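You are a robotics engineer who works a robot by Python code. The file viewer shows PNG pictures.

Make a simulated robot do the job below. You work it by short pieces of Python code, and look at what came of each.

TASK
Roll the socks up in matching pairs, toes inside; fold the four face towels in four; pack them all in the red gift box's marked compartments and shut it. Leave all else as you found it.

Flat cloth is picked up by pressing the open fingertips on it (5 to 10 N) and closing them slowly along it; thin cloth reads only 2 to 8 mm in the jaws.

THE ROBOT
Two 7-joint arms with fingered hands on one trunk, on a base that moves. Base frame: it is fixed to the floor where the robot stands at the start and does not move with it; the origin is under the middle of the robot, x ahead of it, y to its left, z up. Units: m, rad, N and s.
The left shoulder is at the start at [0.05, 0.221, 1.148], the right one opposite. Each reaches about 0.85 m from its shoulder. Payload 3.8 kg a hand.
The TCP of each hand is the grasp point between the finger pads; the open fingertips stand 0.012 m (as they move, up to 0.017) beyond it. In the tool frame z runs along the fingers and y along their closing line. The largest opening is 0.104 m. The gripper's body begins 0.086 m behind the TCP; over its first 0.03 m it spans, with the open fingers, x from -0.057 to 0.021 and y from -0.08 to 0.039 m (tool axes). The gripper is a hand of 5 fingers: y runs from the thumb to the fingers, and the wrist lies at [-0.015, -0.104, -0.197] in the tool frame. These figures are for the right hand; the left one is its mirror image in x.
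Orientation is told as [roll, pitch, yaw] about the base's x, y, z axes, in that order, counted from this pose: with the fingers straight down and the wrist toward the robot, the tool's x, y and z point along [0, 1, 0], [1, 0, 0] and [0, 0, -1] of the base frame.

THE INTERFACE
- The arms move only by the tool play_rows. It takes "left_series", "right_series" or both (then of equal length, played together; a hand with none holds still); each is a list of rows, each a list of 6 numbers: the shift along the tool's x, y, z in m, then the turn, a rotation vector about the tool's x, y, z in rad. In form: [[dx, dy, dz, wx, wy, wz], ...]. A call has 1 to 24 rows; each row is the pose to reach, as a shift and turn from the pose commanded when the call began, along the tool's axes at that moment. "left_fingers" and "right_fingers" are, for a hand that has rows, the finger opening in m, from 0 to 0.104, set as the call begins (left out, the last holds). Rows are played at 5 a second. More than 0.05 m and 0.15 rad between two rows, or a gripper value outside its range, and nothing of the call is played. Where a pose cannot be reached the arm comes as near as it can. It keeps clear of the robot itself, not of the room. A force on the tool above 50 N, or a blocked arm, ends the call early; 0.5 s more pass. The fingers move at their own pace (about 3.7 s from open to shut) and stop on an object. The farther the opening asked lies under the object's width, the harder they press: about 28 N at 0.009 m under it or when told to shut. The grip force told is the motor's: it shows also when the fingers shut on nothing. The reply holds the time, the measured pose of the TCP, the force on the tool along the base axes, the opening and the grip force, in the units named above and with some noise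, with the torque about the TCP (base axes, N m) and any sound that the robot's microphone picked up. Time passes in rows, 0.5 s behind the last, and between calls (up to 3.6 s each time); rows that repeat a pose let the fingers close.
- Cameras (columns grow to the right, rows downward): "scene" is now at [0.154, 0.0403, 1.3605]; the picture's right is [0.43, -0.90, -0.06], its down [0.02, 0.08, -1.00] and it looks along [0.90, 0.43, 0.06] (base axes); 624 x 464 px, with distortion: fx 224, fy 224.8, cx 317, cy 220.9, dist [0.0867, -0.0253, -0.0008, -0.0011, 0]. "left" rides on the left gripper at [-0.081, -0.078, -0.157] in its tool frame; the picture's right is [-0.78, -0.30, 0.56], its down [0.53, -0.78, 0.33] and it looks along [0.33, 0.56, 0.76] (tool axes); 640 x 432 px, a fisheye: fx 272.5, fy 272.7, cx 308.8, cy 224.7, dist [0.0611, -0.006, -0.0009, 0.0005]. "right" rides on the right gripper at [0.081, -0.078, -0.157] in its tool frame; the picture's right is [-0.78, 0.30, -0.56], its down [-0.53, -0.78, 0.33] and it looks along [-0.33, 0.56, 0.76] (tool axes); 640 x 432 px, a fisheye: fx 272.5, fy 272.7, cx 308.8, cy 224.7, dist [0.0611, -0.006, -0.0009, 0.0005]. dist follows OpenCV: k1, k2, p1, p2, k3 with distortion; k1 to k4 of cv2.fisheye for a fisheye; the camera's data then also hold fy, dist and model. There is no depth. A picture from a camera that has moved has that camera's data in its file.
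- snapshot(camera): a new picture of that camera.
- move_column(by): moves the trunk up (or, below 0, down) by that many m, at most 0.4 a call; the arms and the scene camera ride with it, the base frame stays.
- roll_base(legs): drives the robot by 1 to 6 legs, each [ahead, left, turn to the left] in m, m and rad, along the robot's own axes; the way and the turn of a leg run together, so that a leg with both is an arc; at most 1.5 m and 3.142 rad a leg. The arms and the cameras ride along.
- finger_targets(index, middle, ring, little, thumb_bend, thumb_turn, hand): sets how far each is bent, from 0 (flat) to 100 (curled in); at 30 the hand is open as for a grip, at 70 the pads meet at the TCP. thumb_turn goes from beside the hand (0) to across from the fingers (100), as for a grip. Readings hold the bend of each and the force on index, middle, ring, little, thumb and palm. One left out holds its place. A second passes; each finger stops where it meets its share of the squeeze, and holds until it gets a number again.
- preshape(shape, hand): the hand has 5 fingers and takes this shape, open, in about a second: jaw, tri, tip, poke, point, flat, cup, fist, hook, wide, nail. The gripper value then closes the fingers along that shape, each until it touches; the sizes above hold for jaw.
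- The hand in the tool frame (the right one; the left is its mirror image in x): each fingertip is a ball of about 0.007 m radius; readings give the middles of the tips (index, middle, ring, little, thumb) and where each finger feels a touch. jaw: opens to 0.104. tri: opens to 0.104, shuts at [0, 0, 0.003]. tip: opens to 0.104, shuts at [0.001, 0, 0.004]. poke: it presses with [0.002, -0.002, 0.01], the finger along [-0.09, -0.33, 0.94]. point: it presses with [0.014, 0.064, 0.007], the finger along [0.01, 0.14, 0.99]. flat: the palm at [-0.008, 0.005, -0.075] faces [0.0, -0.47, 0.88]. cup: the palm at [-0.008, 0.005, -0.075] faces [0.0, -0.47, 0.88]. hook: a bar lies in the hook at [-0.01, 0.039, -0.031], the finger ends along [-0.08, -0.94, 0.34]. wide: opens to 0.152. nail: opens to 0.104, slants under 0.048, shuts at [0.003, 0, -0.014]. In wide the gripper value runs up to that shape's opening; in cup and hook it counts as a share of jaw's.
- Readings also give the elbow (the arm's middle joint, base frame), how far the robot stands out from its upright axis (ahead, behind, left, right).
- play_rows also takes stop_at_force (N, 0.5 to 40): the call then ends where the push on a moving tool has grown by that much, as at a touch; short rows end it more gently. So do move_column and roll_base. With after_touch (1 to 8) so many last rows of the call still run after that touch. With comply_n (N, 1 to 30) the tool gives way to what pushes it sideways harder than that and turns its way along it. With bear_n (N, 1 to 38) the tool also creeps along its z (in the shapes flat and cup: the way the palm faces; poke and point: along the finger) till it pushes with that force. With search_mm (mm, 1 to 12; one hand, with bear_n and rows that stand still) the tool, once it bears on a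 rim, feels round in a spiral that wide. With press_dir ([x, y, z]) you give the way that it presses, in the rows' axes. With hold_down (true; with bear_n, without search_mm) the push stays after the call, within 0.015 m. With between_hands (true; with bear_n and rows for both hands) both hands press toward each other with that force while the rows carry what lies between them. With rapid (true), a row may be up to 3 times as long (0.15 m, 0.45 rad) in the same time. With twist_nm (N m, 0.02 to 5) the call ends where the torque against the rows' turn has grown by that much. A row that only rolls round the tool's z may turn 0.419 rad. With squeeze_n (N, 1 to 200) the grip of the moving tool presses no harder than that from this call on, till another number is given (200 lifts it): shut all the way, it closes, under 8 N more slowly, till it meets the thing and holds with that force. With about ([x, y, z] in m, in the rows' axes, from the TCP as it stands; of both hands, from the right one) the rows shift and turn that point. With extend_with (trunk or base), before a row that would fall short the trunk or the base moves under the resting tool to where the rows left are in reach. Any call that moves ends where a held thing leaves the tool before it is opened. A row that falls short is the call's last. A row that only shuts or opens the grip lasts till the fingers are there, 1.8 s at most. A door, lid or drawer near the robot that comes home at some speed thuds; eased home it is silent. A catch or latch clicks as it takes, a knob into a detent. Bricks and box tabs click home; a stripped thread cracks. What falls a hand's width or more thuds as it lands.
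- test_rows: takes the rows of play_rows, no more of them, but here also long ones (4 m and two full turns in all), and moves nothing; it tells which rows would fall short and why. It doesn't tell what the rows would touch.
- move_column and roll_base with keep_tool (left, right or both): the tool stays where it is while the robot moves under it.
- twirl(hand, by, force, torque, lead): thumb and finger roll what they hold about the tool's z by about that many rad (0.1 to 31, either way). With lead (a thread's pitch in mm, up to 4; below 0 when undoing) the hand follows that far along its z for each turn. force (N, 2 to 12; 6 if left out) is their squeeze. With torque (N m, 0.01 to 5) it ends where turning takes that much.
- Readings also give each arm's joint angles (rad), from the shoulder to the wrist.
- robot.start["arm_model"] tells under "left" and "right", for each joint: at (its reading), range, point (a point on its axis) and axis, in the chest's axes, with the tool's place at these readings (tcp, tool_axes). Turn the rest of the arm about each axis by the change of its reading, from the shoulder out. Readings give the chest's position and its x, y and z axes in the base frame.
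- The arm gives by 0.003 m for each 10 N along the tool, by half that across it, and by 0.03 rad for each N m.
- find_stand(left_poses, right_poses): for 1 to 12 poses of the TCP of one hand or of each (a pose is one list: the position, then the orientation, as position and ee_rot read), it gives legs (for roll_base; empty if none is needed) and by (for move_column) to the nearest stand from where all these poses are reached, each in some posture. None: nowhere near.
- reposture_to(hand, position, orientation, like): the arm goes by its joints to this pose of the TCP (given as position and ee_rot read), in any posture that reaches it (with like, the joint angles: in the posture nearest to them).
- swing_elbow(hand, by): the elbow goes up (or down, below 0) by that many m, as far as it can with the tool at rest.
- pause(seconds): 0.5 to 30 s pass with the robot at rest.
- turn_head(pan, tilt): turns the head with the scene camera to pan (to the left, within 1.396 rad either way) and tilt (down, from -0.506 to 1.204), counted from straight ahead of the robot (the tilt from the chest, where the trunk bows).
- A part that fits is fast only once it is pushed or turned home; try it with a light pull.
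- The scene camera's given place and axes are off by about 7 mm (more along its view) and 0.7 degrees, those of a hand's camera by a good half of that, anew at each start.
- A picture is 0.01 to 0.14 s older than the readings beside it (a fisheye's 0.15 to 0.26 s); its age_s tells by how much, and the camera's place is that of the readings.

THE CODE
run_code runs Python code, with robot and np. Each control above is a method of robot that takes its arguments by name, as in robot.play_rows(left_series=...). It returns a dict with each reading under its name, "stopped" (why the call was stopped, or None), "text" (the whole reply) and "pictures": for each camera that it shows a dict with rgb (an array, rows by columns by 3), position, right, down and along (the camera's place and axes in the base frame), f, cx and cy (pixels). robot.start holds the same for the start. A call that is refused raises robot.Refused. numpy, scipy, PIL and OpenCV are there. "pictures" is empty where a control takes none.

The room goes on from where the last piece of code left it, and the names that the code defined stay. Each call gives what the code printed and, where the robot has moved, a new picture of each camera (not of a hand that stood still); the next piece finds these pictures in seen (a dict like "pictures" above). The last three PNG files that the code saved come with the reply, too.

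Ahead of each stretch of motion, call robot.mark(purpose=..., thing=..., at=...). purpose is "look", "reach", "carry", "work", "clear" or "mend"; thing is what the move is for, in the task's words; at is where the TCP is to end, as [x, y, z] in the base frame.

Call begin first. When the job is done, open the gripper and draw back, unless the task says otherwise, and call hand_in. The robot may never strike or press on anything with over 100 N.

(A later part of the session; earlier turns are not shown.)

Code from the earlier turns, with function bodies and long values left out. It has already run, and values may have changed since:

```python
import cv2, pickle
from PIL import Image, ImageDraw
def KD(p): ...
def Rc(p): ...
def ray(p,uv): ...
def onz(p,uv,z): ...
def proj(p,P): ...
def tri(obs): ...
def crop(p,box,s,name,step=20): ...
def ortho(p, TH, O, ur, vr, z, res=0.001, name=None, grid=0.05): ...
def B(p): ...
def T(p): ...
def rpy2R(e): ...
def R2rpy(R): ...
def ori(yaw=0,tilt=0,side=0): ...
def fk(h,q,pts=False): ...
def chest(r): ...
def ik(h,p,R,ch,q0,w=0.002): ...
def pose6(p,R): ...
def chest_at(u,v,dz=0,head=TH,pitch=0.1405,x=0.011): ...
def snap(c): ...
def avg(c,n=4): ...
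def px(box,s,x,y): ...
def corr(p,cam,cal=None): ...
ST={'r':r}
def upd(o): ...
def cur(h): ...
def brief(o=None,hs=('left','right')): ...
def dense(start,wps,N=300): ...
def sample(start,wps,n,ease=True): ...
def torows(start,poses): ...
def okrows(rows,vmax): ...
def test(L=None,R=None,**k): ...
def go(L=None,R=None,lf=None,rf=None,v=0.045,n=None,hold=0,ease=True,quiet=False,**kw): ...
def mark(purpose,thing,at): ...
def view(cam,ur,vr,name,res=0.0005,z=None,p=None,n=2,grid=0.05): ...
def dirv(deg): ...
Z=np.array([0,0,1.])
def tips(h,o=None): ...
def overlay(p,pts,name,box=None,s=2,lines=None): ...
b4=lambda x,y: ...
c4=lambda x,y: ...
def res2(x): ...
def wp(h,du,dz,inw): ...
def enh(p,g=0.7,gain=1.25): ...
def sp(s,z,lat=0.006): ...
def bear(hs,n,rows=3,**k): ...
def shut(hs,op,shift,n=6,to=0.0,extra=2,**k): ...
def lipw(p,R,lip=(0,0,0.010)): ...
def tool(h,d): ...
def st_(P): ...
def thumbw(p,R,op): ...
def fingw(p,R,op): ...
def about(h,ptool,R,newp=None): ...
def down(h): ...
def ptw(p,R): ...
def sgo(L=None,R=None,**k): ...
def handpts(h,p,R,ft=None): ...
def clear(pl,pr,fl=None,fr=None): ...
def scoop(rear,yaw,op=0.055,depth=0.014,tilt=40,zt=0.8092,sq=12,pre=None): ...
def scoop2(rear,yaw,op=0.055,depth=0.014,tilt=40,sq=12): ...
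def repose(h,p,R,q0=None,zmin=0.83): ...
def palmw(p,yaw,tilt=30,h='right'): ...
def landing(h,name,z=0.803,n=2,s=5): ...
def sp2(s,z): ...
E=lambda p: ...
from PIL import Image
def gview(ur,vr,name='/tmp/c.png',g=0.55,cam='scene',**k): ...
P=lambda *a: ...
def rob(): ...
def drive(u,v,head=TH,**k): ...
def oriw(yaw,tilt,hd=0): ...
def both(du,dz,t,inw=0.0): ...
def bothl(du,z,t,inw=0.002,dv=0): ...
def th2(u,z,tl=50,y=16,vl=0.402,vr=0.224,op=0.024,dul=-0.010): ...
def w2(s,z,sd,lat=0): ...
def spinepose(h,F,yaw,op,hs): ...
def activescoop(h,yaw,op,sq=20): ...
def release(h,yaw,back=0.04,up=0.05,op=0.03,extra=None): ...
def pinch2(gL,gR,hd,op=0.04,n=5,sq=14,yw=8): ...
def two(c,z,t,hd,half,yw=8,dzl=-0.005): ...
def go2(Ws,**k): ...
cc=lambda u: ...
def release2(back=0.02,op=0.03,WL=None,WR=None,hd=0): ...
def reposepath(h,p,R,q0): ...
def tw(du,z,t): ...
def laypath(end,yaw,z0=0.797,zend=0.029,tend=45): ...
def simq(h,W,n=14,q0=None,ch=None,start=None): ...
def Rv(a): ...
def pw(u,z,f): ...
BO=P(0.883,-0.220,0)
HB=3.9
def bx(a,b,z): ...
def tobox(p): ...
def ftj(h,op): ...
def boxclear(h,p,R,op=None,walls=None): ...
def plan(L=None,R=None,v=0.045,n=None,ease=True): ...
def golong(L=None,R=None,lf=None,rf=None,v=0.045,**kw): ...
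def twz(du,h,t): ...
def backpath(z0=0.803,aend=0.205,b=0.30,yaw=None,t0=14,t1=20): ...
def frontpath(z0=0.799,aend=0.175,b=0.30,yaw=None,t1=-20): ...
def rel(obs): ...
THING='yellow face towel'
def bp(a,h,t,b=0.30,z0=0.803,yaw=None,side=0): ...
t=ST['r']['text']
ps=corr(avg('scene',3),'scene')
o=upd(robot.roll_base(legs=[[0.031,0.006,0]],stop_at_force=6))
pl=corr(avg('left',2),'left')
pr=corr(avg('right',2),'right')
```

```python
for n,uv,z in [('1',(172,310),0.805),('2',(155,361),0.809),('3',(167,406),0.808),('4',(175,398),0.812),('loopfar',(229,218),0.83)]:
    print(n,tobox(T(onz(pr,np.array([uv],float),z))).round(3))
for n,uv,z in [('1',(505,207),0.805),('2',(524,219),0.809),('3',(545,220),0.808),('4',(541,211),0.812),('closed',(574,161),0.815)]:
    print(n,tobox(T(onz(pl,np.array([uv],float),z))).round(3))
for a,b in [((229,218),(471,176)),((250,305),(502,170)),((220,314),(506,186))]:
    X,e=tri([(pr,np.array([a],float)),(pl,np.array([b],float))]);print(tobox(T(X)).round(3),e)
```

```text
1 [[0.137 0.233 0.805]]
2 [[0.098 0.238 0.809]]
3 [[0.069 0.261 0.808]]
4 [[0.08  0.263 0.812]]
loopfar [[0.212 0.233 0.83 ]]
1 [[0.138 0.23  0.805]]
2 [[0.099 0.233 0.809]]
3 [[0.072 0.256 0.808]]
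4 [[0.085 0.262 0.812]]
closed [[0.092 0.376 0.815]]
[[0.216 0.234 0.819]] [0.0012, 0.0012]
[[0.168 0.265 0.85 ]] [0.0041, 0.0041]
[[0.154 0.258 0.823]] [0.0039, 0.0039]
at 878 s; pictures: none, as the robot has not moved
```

```python
p,R=cur('right');pe=bx(0.185,0.272,0.895)
mark('clear',THING,pe)
go(R=[(tool('right',[0,0.014,0])+Z*-0.002,None)],rf=0.036,n=5,quiet=True)
o=sgo(R=[(cur('right')[0]+Z*0.03+dirv(HB)*0.003,ori(HB,-8)),(pe,ori(HB,0))],v=0.02)
pl=corr(avg('left',2),'left');crop(enh(pl),(420,80,630,290),5,'/tmp/a.png')
pr=corr(avg('right',2),'right');crop(enh(pr,0.6,1.4),(160,160,420,412),4,'/tmp/b.png')
```

```text
t 881.4 stopped: None
  right [ 1.0863 -0.4785  0.8948] yaw 4 z [ 0. -0. -1.] F [ 0.4 -0.8  0.7] open 0.0374 grip 0.1 ff [0.0, 0.0, 0.0, 0.0, 0.0, 0.0] q [ 1.88  0.29 -2.01  1.3   1.26 -0.84  1.05]
   > right joints allow a turn about the tool's z of: [1.222, -1.222]
at 881 s; pictures: scene, right, a.png, b.png
```

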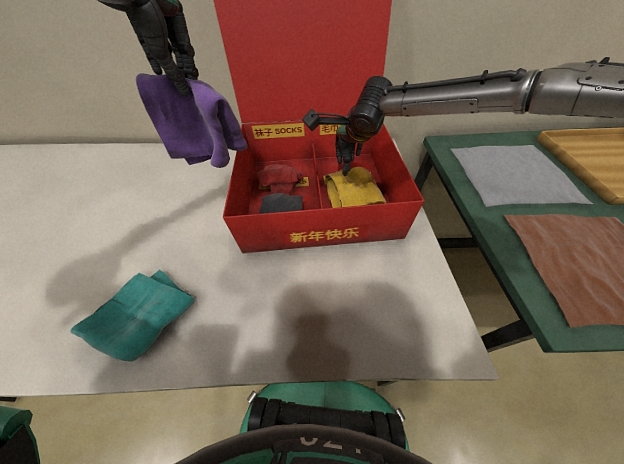

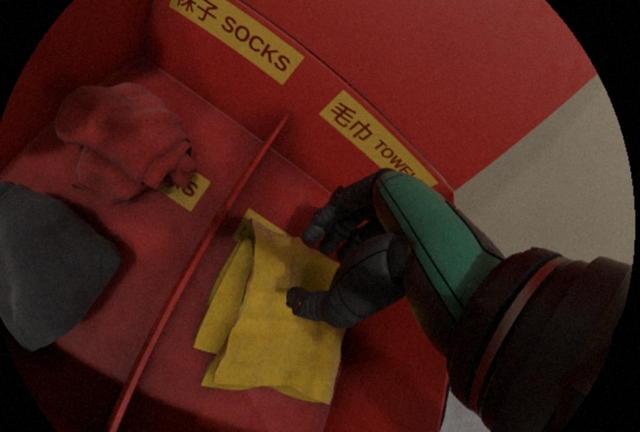

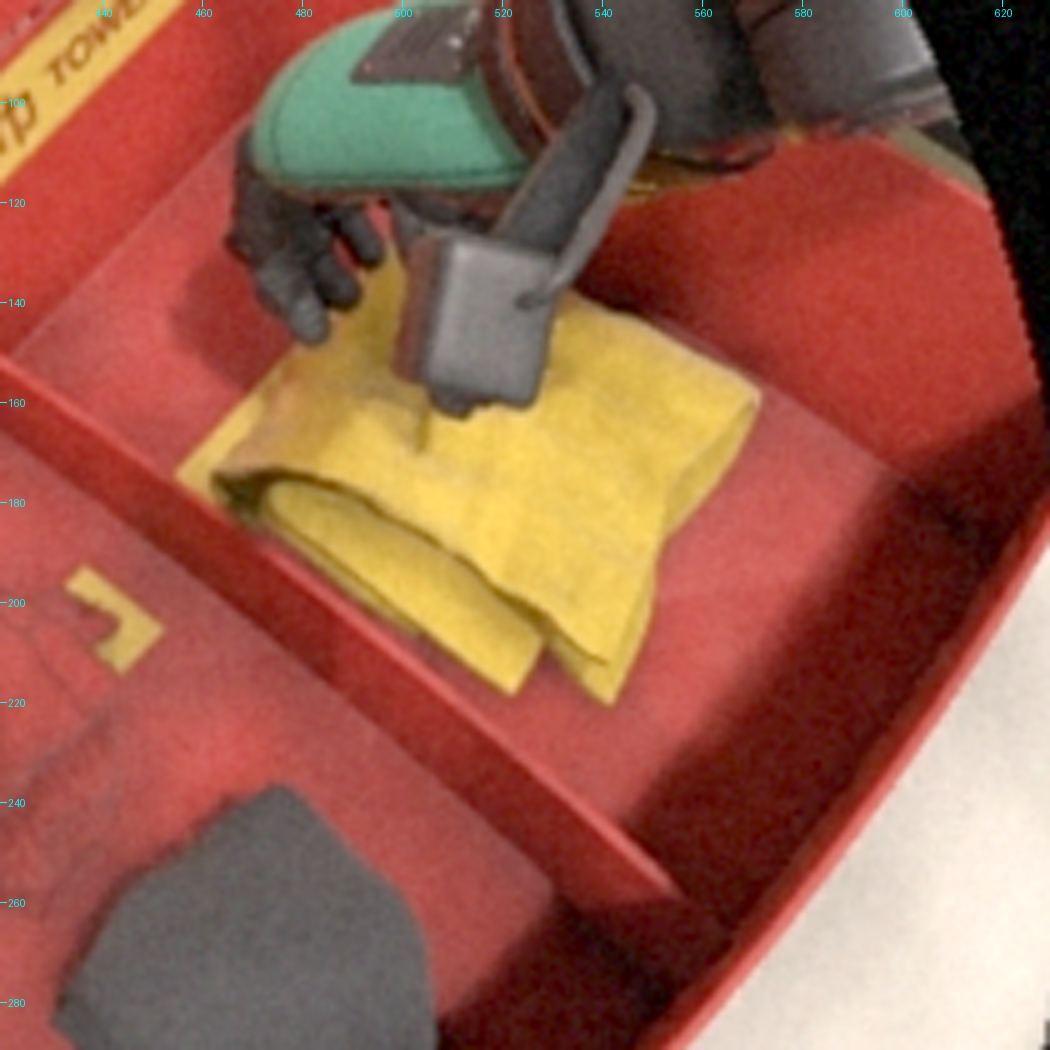

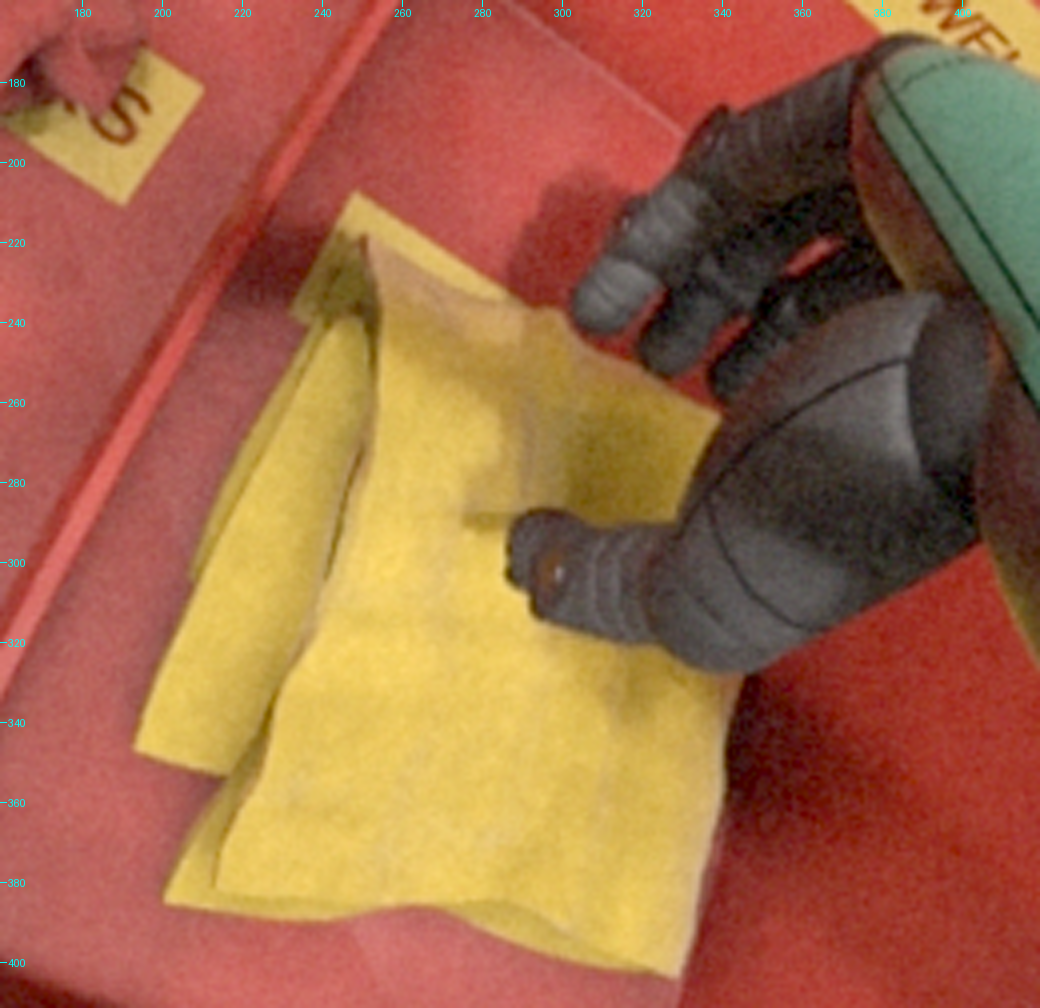

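```python
def boxview(cam,name,z=0.812,ar=(-0.01,0.37),br=(0.18,0.41),res=0.0004,p=None,g=0.55):
    p=p or corr(avg(cam,3),cam);A,Bb=np.meshgrid(np.arange(ar[1],ar[0],-res),np.arange(br[0],br[1],res),indexing='ij')
    X=BO+A[...,None]*dirv(HB)+Bb[...,None]*dirv(HB-90)+Z*z;uv=proj(p,B(X.reshape(-1,3))).reshape(*A.shape,2).astype(np.float32)
    im=cv2.remap(np.array(p['rgb']),uv[...,0],uv[...,1],cv2.INTER_CUBIC);im=Image.fromarray((255*np.clip((im/255.)**g*1.15,0,1)).astype(np.uint8));d=ImageDraw.Draw(im,'RGBA')
    for a in np.arange(0,0.4,0.05):
        y=(ar[1]-a)/res;d.line([0,y,im.width,y],fill=(0,255,255,70));d.text((2,y-11),'%.2f'%a,fill=(0,0,255))
    for b in np.arange(0,0.45,0.05):
        x=(b-br[0])/res;d.line([x,0,x,im.height],fill=(0,255,255,70));d.text((x+2,2),'%.2f'%b,fill=(0,0,255))
    if name: im.save(name)
    return im
def boxviews(cams,name='/tmp/a.png',**k):
    ims=[boxview(c,None,**k) for c in cams];Image.fromarray(np.hstack([np.asarray(i) for i in ims])).save(name)
boxviews(['right','left','scene'],res=0.0005)
for a,b in [((251,218),(462,176)),((250,240),(474,177)),((252,270),(492,179)),((338,264),(497,127))]:
    X,e=tri([(pr,np.array([a],float)),(pl,np.array([b],float))]);print(tobox(T(X)).round(3),e)
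```

```text
[[0.244 0.233 0.799]] [0.0046, 0.0046]
[[0.225 0.246 0.795]] [0.0026, 0.0026]
[[0.194 0.261 0.8  ]] [0.0027, 0.0027]
[[0.231 0.33  0.847]] [0.0009, 0.0009]
at 881 s; pictures: a.png
```

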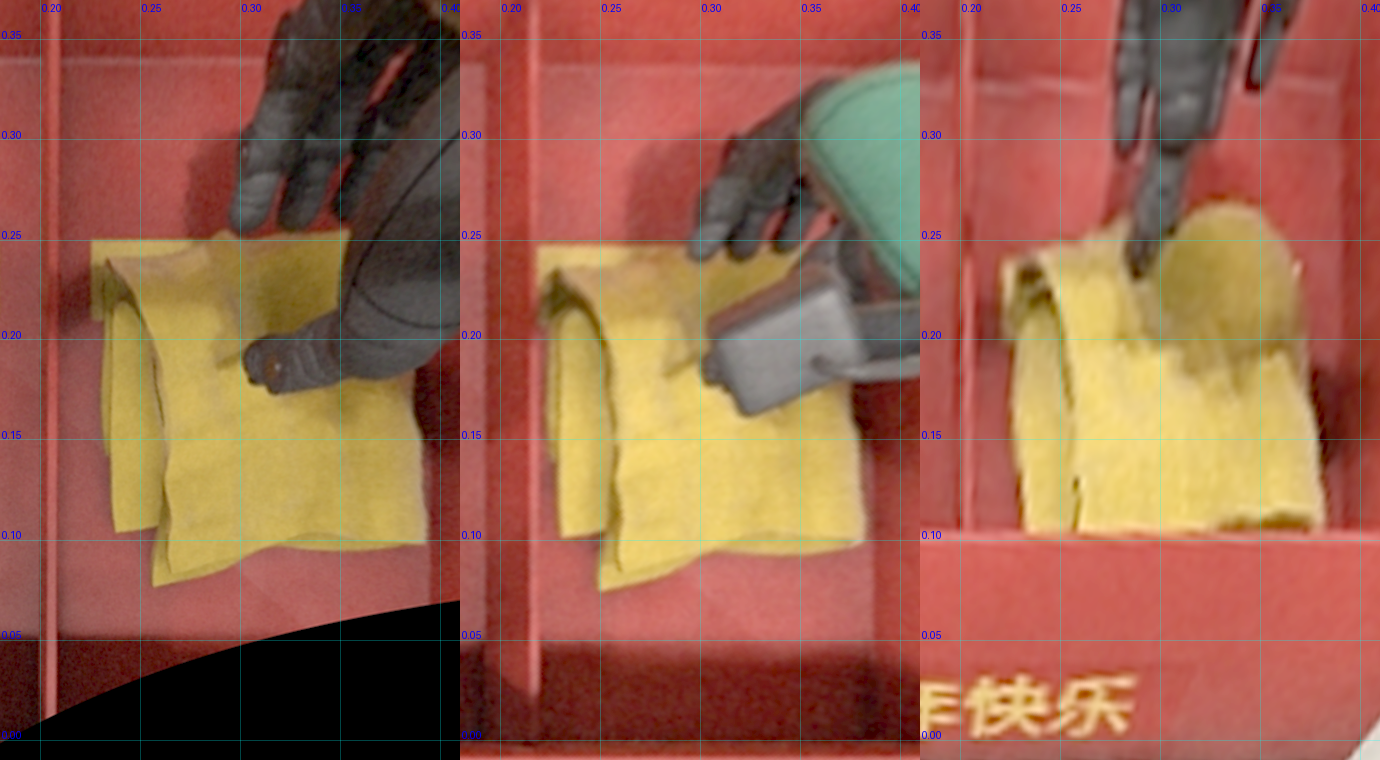

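```python
ps=corr(avg('scene',6),'scene');crop(enh(ps,0.6,1.15),(310,140,400,220),11,'/tmp/a.png',step=10)
g=bx(0.217,0.266,0.822)
for t in (-8,0):
    W=[(g,ori(HB,t)),(bx(0.25,0.27,0.832),ori(HB,t)),(bx(0.285,0.275,0.83),ori(HB,t+4))];print([boxclear('right',*w,0.045) for w in W]);test(R=W)
```

```text
[(0.043, 4, 2), (0.033, 1, 11), (0.001, 1, 11)]
5 rows: right hand would fall short: row 4, 5 (row 4: the arm is stretched; short by 0.024 m and 0.017 rad; the last pose is in reach with the trunk moved by -0.05 m; with extend_with the robot looks for a place from which the rows are in reach)
right fingertips at the last pose, as now bent (base frame): [[1.267, 0.278, 0.824], [1.277, 0.265, 0.824], [1.288, 0.253, 0.828], [1.3, 0.242, 0.841], [1.23, 0.243, 0.829]]
[(0.043, 4, 2), (0.04, 1, 11), (0.009, 1, 11)]
5 rows: right hand would fall short: row 5 (row 5: the arm is stretched; short by 0.004 m and 0.0 rad; the last pose is in reach with the trunk moved by -0.1 m; with extend_with the robot looks for a place from which the rows are in reach)
right fingertips at the last pose, as now bent (base frame): [[1.267, 0.279, 0.828], [1.278, 0.265, 0.828], [1.288, 0.253, 0.832], [1.299, 0.241, 0.845], [1.231, 0.243, 0.825]]
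at 881 s; pictures: scene, a.png
```

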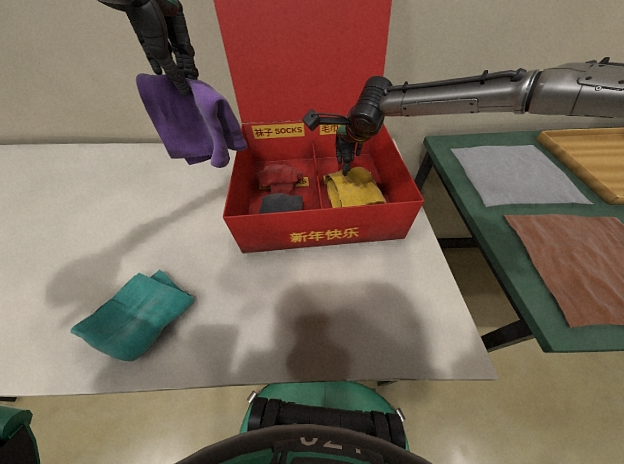

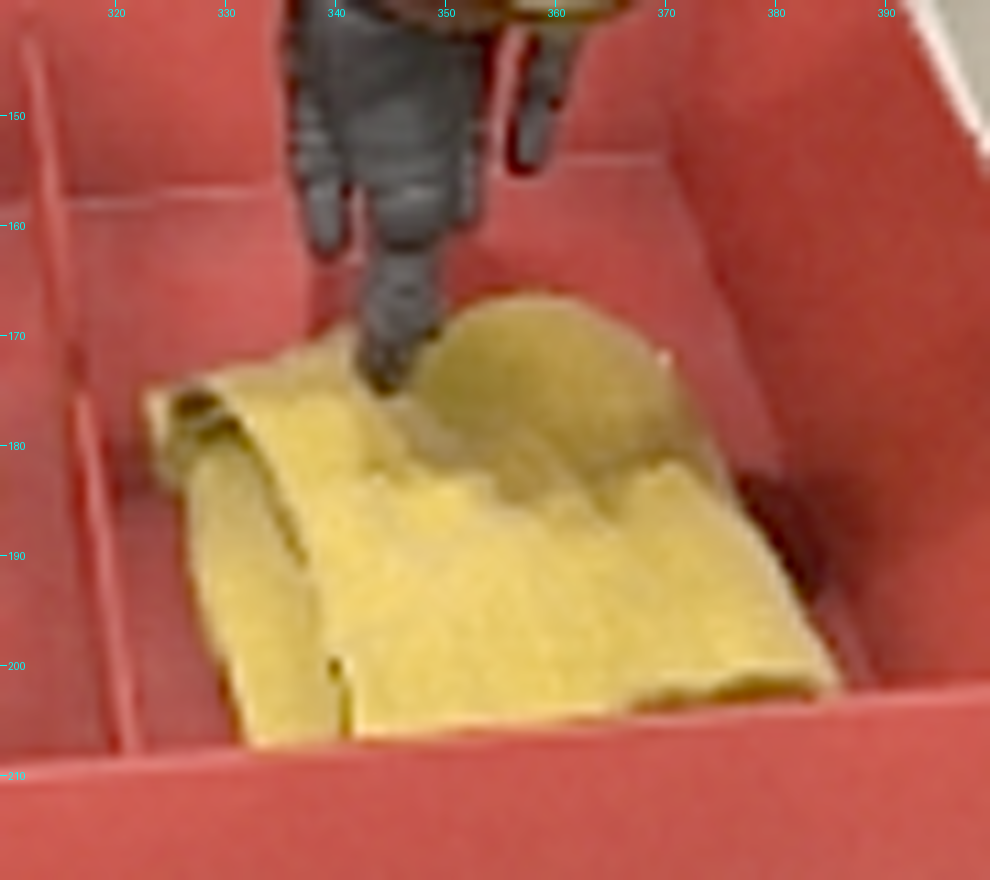

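```python
g=bx(0.219,0.266,0.836);mark('mend',THING,g)
sgo(R=[(g+Z*0.025,ori(HB,-3)),(g,ori(HB,-5))],rf=0.042,v=0.015,quiet=True)
o=bear(('right',),4,4);brief(o,['right'])
o=shut(('right',),0.042,0.0,n=4,extra=2,squeeze_n=20);brief(o,['right'])
pl=corr(avg('left',2),'left');crop(enh(pl),(420,80,630,290),5,'/tmp/a.png')
pr=corr(avg('right',2),'right');crop(enh(pr,0.6,1.4),(160,180,420,432),4,'/tmp/b.png')
```

```text
t 884.8 stopped: None
  right [ 1.1186 -0.4702  0.833 ] yaw 4 z [-0.09  0.   -1.  ] F [ 0.7 -0.6  1.8] open 0.0418 grip 0.1 ff [0.0, 0.0, 0.1, 0.0, 0.0, 0.0] q [ 1.68  0.1  -1.93  0.86  1.41 -0.82  0.75]
   > right joints allow a turn about the tool's z of: [0.698, -0.698]
t 889.0 stopped: None
  right [ 1.1186 -0.4704  0.8336] yaw 4 z [-0.09  0.   -1.  ] F [-0.4 -0.4  4.4] open 0.0 grip 20.3 ff [0.0, 0.0, 0.0, 0.0, 0.0, 0.1] q [ 1.68  0.1  -1.93  0.86  1.41 -0.82  0.75]
   > right joints allow a turn about the tool's z of: [0.698, -0.698]
at 889 s; pictures: scene, right, a.png, b.png
```

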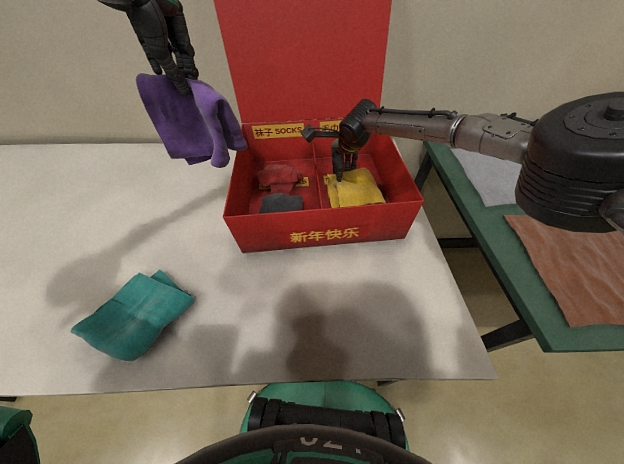

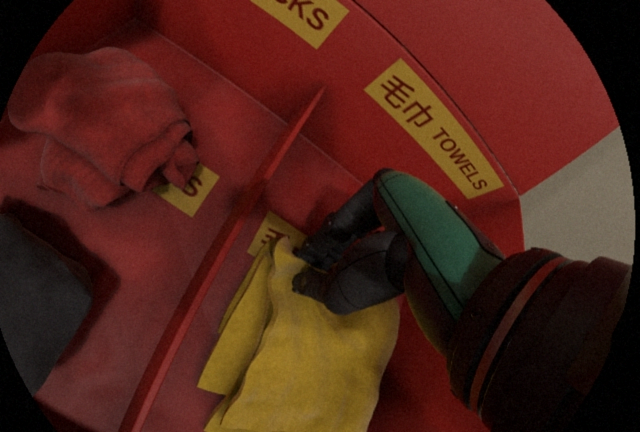

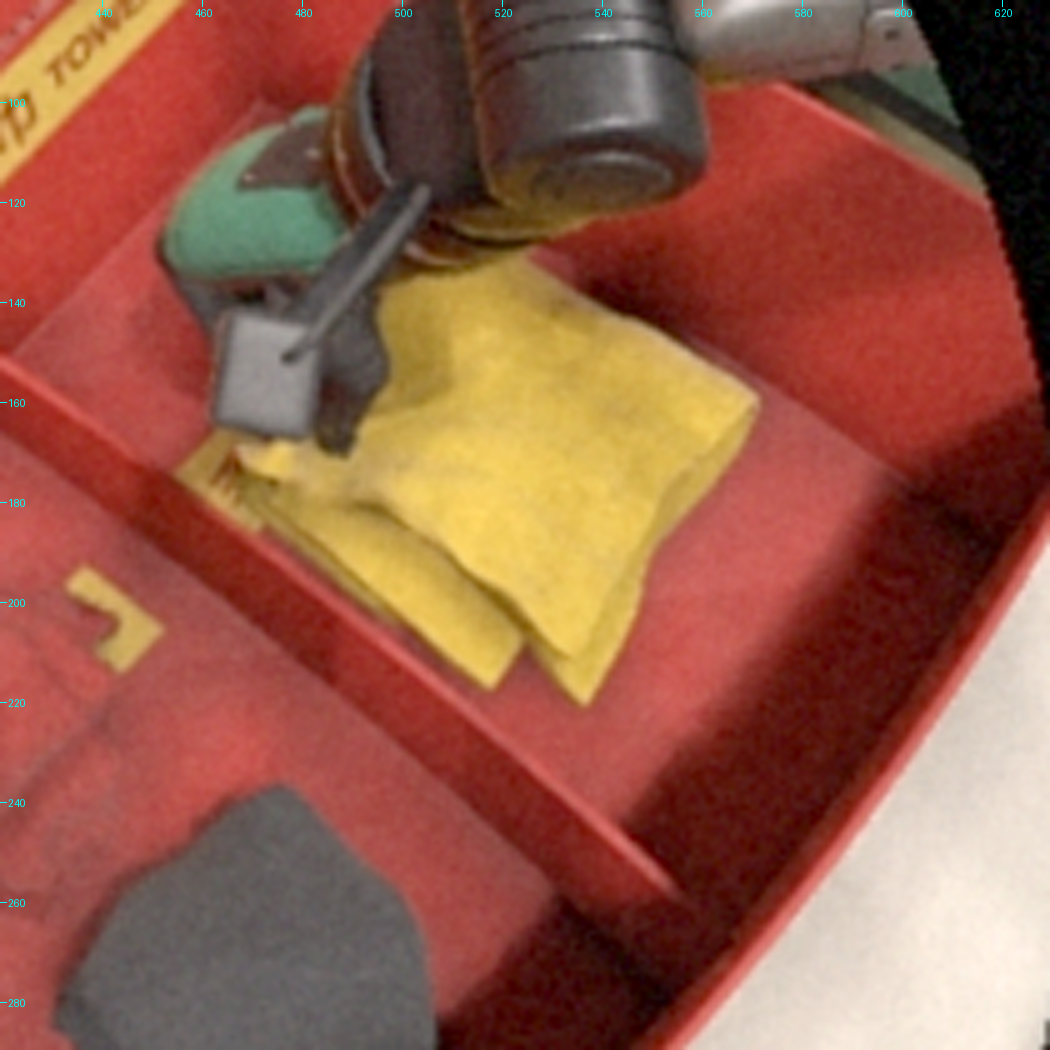

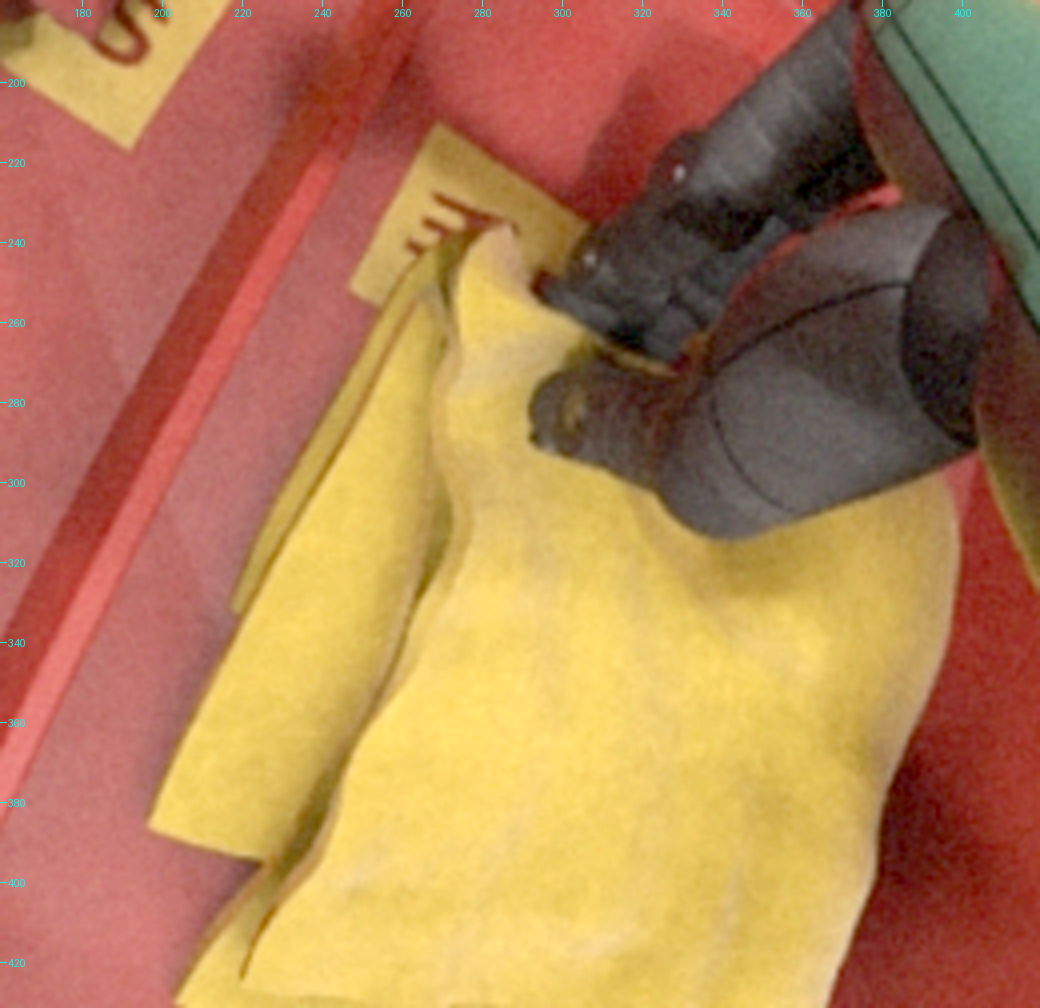

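```python
W=[(bx(0.232,0.266,0.846),ori(HB,-3)),(bx(0.27,0.268,0.841),ori(HB,3))]
print([boxclear('right',*w,0.0) for w in W]);mark('mend',THING,W[-1][0])
o=sgo(R=W,v=0.012)
boxviews(['right','left','scene'],res=0.0005)
```

```text
[(0.046, 4, 3), (0.036, 1, 11)]
t 890.9 stopped: None
  right [ 1.1707 -0.4693  0.8397] yaw 4 z [ 0.05 -0.   -1.  ] F [ 0.1 -0.1  1.3] open 0.0 grip 20.2 ff [0.1, 0.0, 0.0, 0.0, 0.1, 0.1] q [ 1.6  -0.04 -1.89  0.55  1.38 -0.7   0.62]
   > right joints allow a turn about the tool's z of: [0.349, -0.175]
at 891 s; pictures: scene, right, a.png
```

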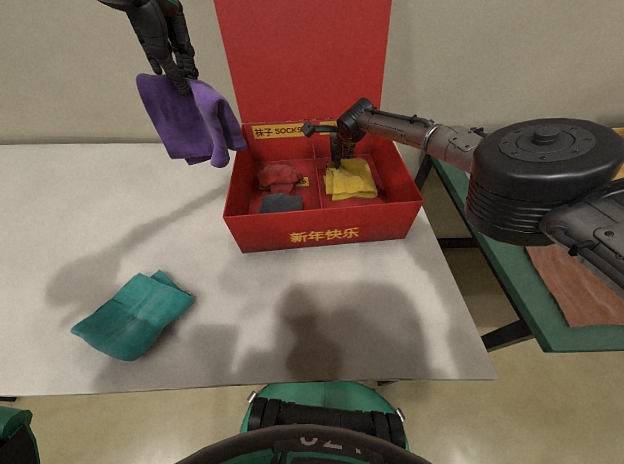

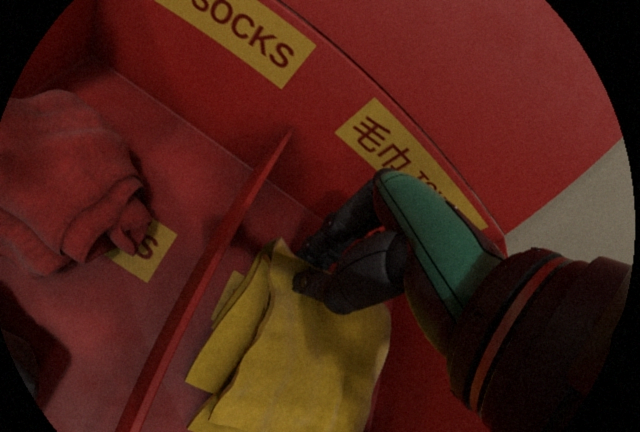

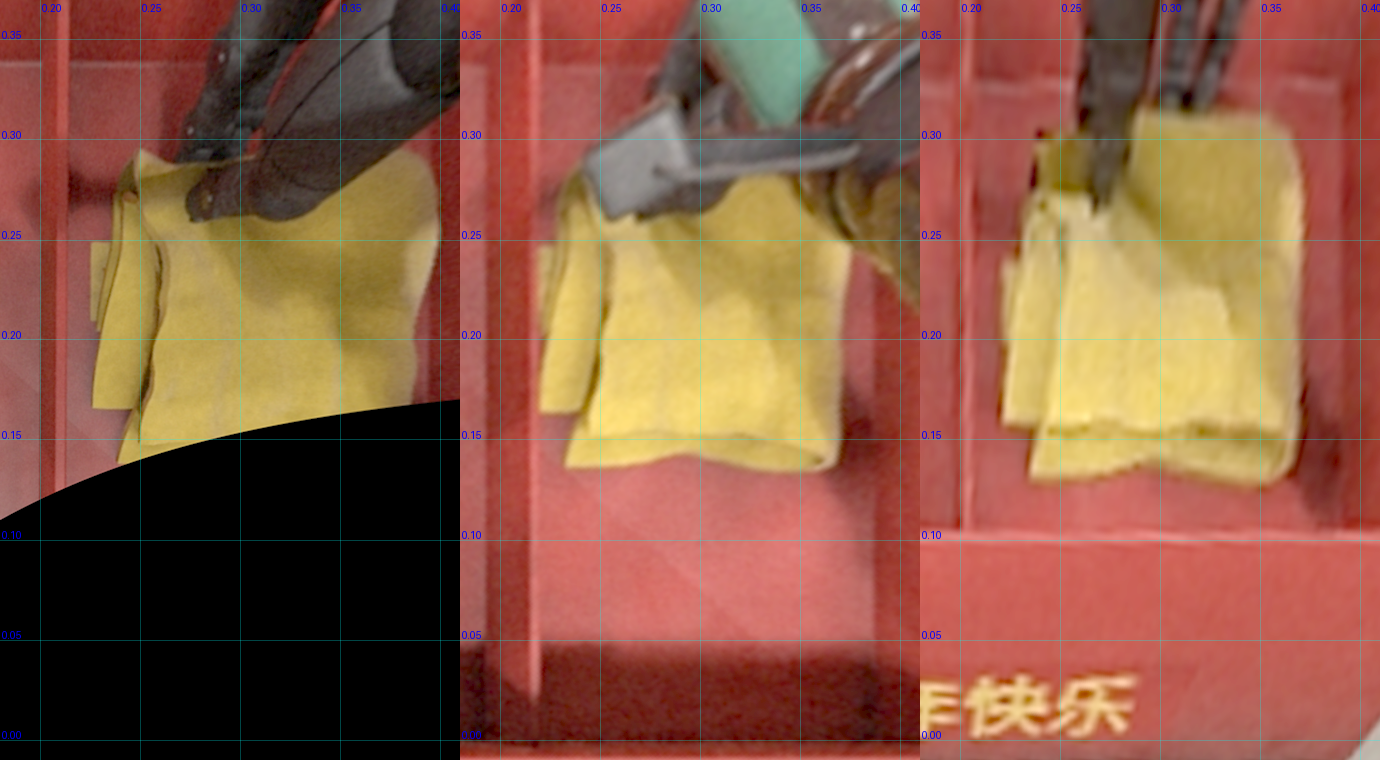

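```python
pe=bx(0.139,0.266,0.865);mark('mend',THING,pe)
go(R=[(cur('right')[0]+Z*0.001,None)],rf=0.026,n=4,quiet=True)
W=[(cur('right')[0]+Z*0.035-dirv(HB)*0.004,ori(HB,5)),(bx(0.19,0.266,0.885),ori(HB,6)),(pe,ori(HB,7))]
print([boxclear('right',*w,0.03) for w in W+[(bx(0.139,0.266,0.818),ori(HB,7))]])
o=sgo(R=W,rf=0.032,v=0.02)
boxviews(['right','left','scene'],res=0.0005,z=0.809)
landing('right','/tmp/b.png',z=0.81)
```

```text
[(0.031, 1, 11), (0.052, 4, 3), (0.047, 4, 3), (0.02, 0, 0)]
t 895.9 stopped: None
  right [ 1.0393 -0.4759  0.8652] yaw 4 z [ 0.12  0.01 -0.99] F [ 0.4 -0.1  0.5] open 0.0312 grip 0.0 ff [0.0, 0.1, 0.1, 0.0, 0.0, 0.0] q [ 1.72  0.47 -1.86  1.62  0.78 -0.96  1.33]
   > right joints allow a turn about the tool's z of: [1.92, -0.524]
at 897 s; pictures: scene, right, a.png, b.png
```

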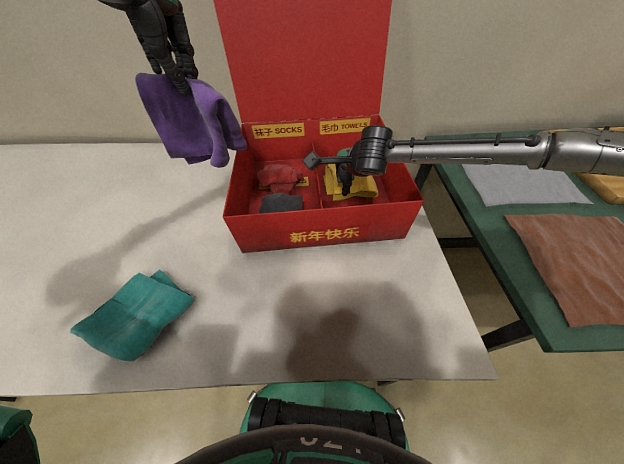

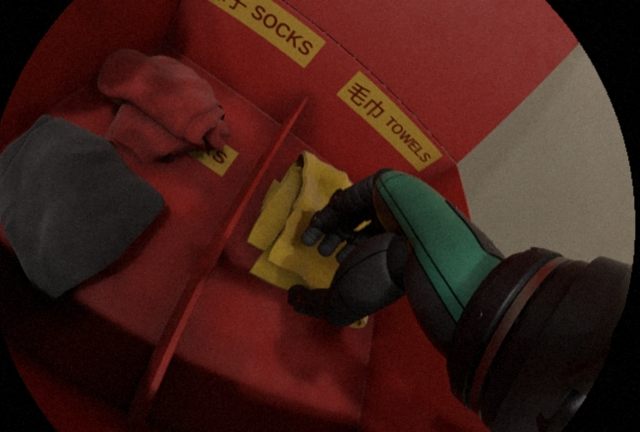

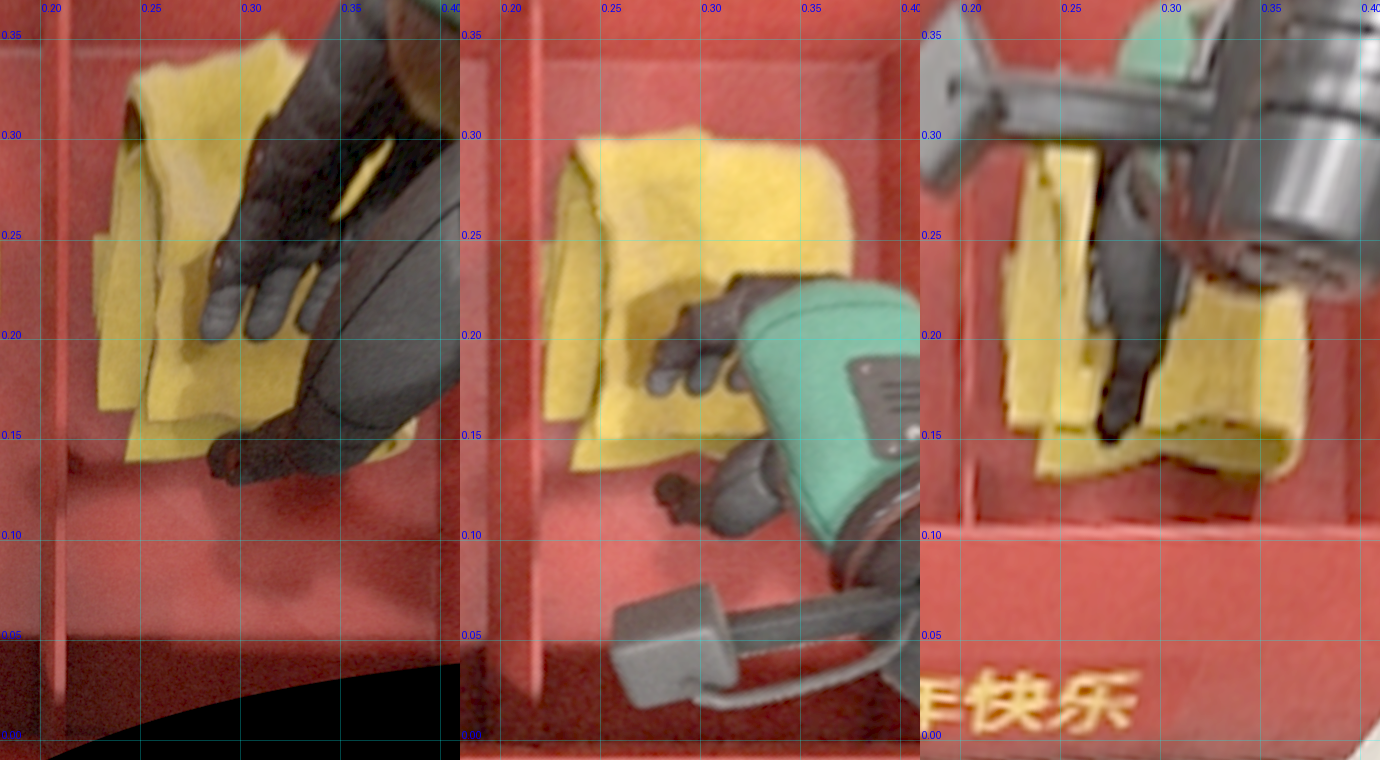

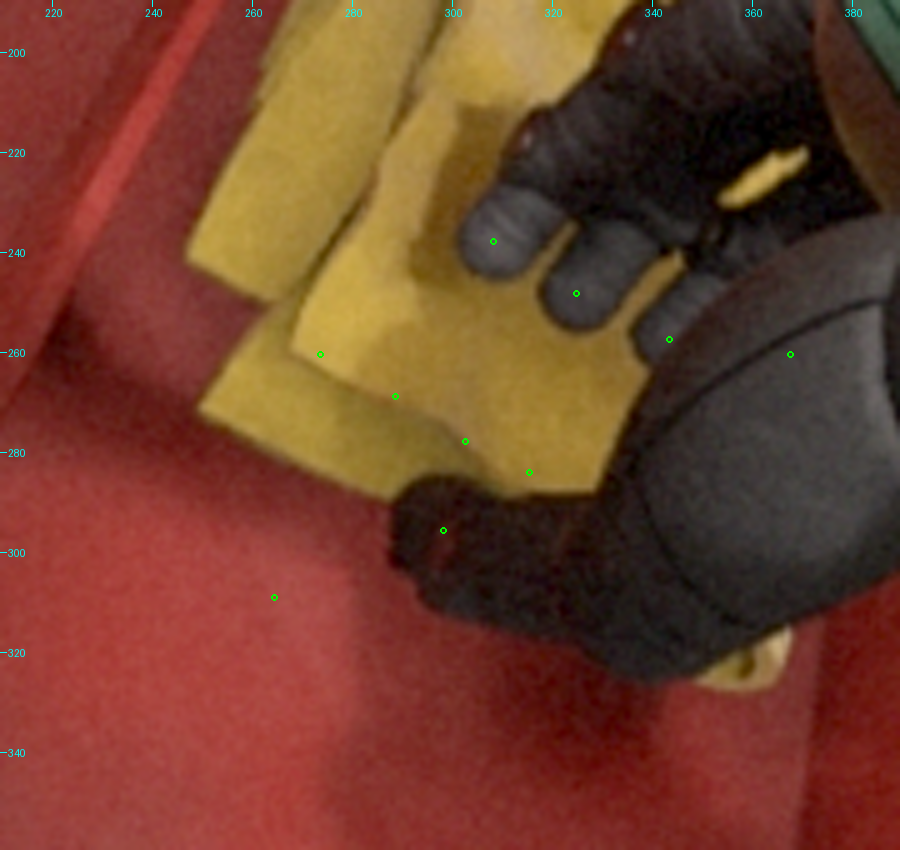

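```python
g=bx(0.146,0.264,0.826);mark('mend',THING,g)
sgo(R=[(g,ori(HB,10))],v=0.012,quiet=True)
o=bear(('right',),4,4);brief(o,['right']);print(tobox(tips('right')).round(3),boxclear('right',*cur('right')))
o=shut(('right',),0.032,0.0,n=4,extra=2,squeeze_n=20);brief(o,['right'])
pl=corr(avg('left',2),'left');crop(enh(pl),(420,80,630,290),5,'/tmp/a.png')
pr=corr(avg('right',2),'right');crop(enh(pr,0.55,1.4),(200,120,400,340),5,'/tmp/b.png')
```

```text
t 899.3 stopped: None
  right [ 1.0474 -0.473   0.8262] yaw 4 z [ 0.17  0.01 -0.98] F [ 0.  -0.7  3. ] open 0.0332 grip 0.2 ff [0.0, 0.0, 0.0, 0.0, 0.1, 0.1] q [ 1.63  0.44 -1.89  1.57  0.62 -0.89  1.43]
   > right joints allow a turn about the tool's z of: [1.92, -0.524]
[[0.17  0.258 0.827]
 [0.171 0.274 0.826]
 [0.17  0.291 0.83 ]
 [0.17  0.307 0.842]
 [0.124 0.265 0.82 ]] (0.022, 0, 0)
t 902.9 stopped: None
  right [ 1.047  -0.4727  0.8263] yaw 4 z [ 0.17  0.01 -0.98] F [-0.  -0.2  4.5] open 0.0 grip 19.7 ff [0.1, 0.0, 0.0, 0.1, 0.0, 0.0] q [ 1.63  0.44 -1.89  1.57  0.61 -0.89  1.43]
   > right joints allow a turn about the tool's z of: [1.92, -0.524]
at 903 s; pictures: scene, right, a.png, b.png
```

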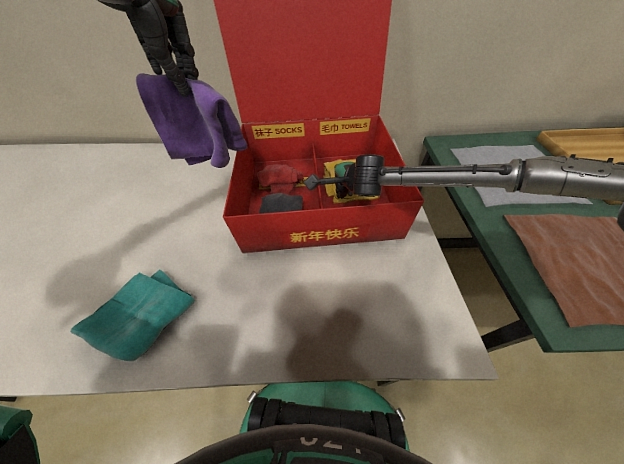

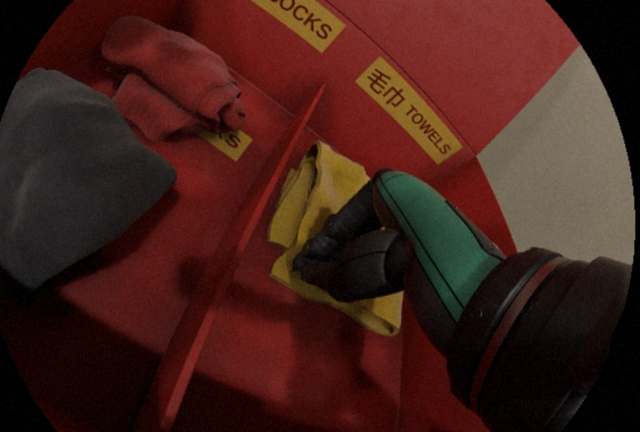

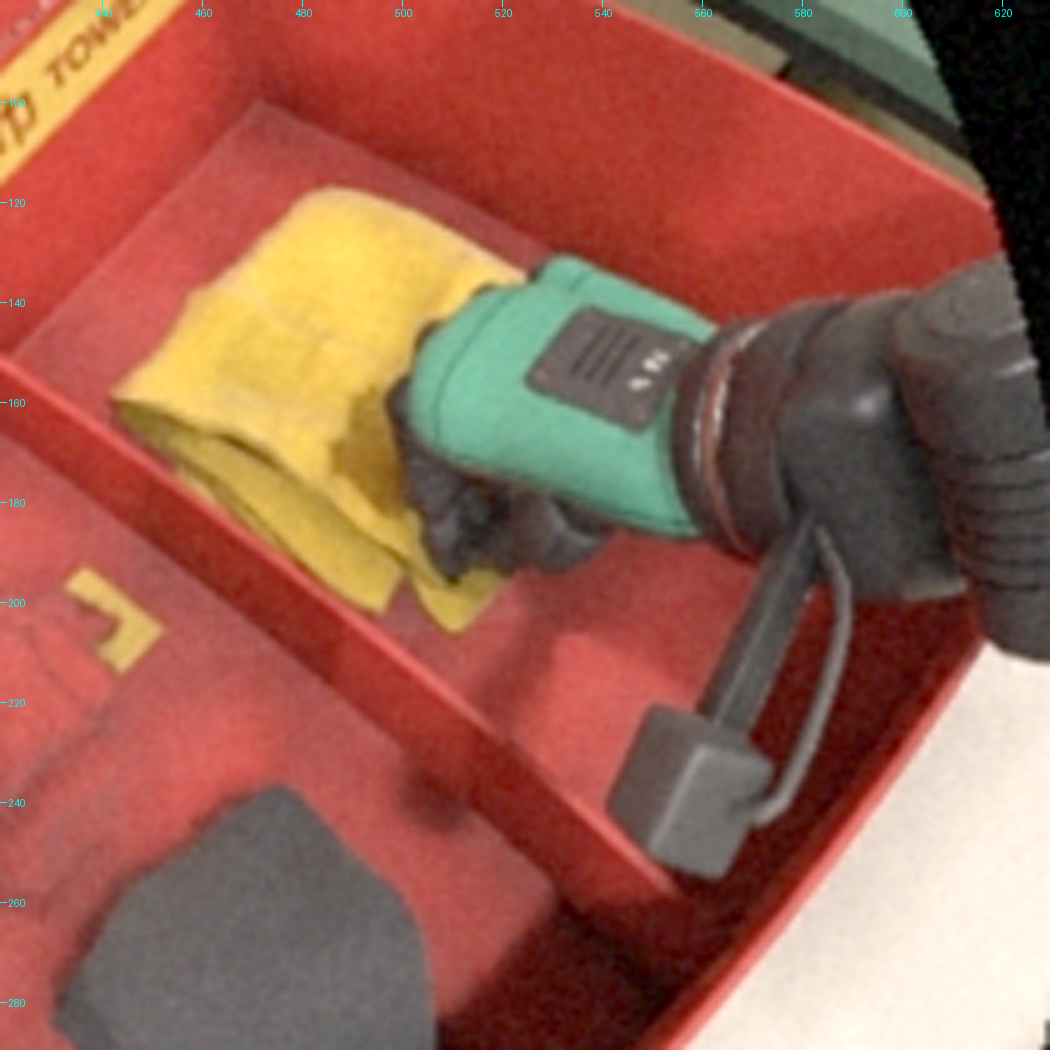

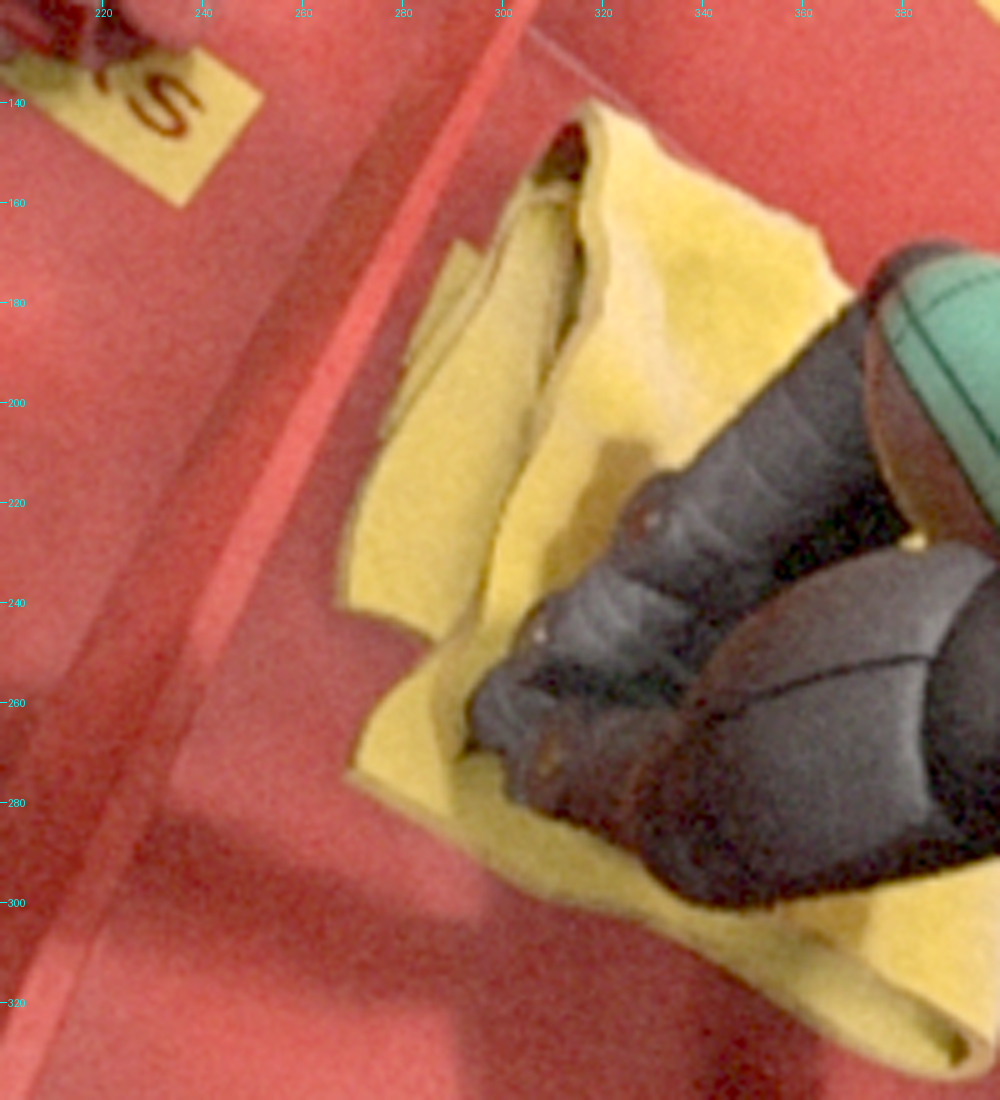

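```python
pe=bx(0.172,0.252,0.868);mark('mend',THING,pe)
go(R=[(cur('right')[0]+Z*0.006,None)],rf=0.02,n=4,quiet=True)
o=sgo(R=[(cur('right')[0]+Z*0.025+dirv(HB)*0.004,ori(HB,8)),(pe,ori(HB,5))],rf=0.06,v=0.02,quiet=True)
print(boxclear('right',*cur('right'),0.104))
o=upd(robot.preshape(shape='tip',hand='right'));brief(o,['right']);print(np.array(o['right_fingertips']).round(3),o['right_bend'])
boxviews(['right','left','scene'],res=0.0005,z=0.809)
pr=corr(avg('right',2),'right');crop(enh(pr,0.55,1.4),(200,120,440,380),4,'/tmp/b.png')
```

```text
(0.035, 4, 3)
t 907.7 stopped: None
  right [ 1.0717 -0.4605  0.8676] yaw 4 z [ 0.09  0.01 -1.  ] F [ 0.5 -0.6  0.9] open 0.0912 grip 0.1 ff [0.0, 0.0, 0.0, 0.0, 0.0, 0.1] q [ 1.69  0.36 -1.82  1.42  0.89 -0.92  1.2 ]
[[-0.001  0.057  0.002]
 [-0.01  -0.003 -0.042]
 [-0.025 -0.008 -0.05 ]
 [-0.036 -0.01  -0.056]
 [-0.001 -0.058  0.002]] [32.0, 90.0, 92.0, 93.0, 34.0, 98.0]
at 908 s; pictures: scene, right, a.png, b.png
```

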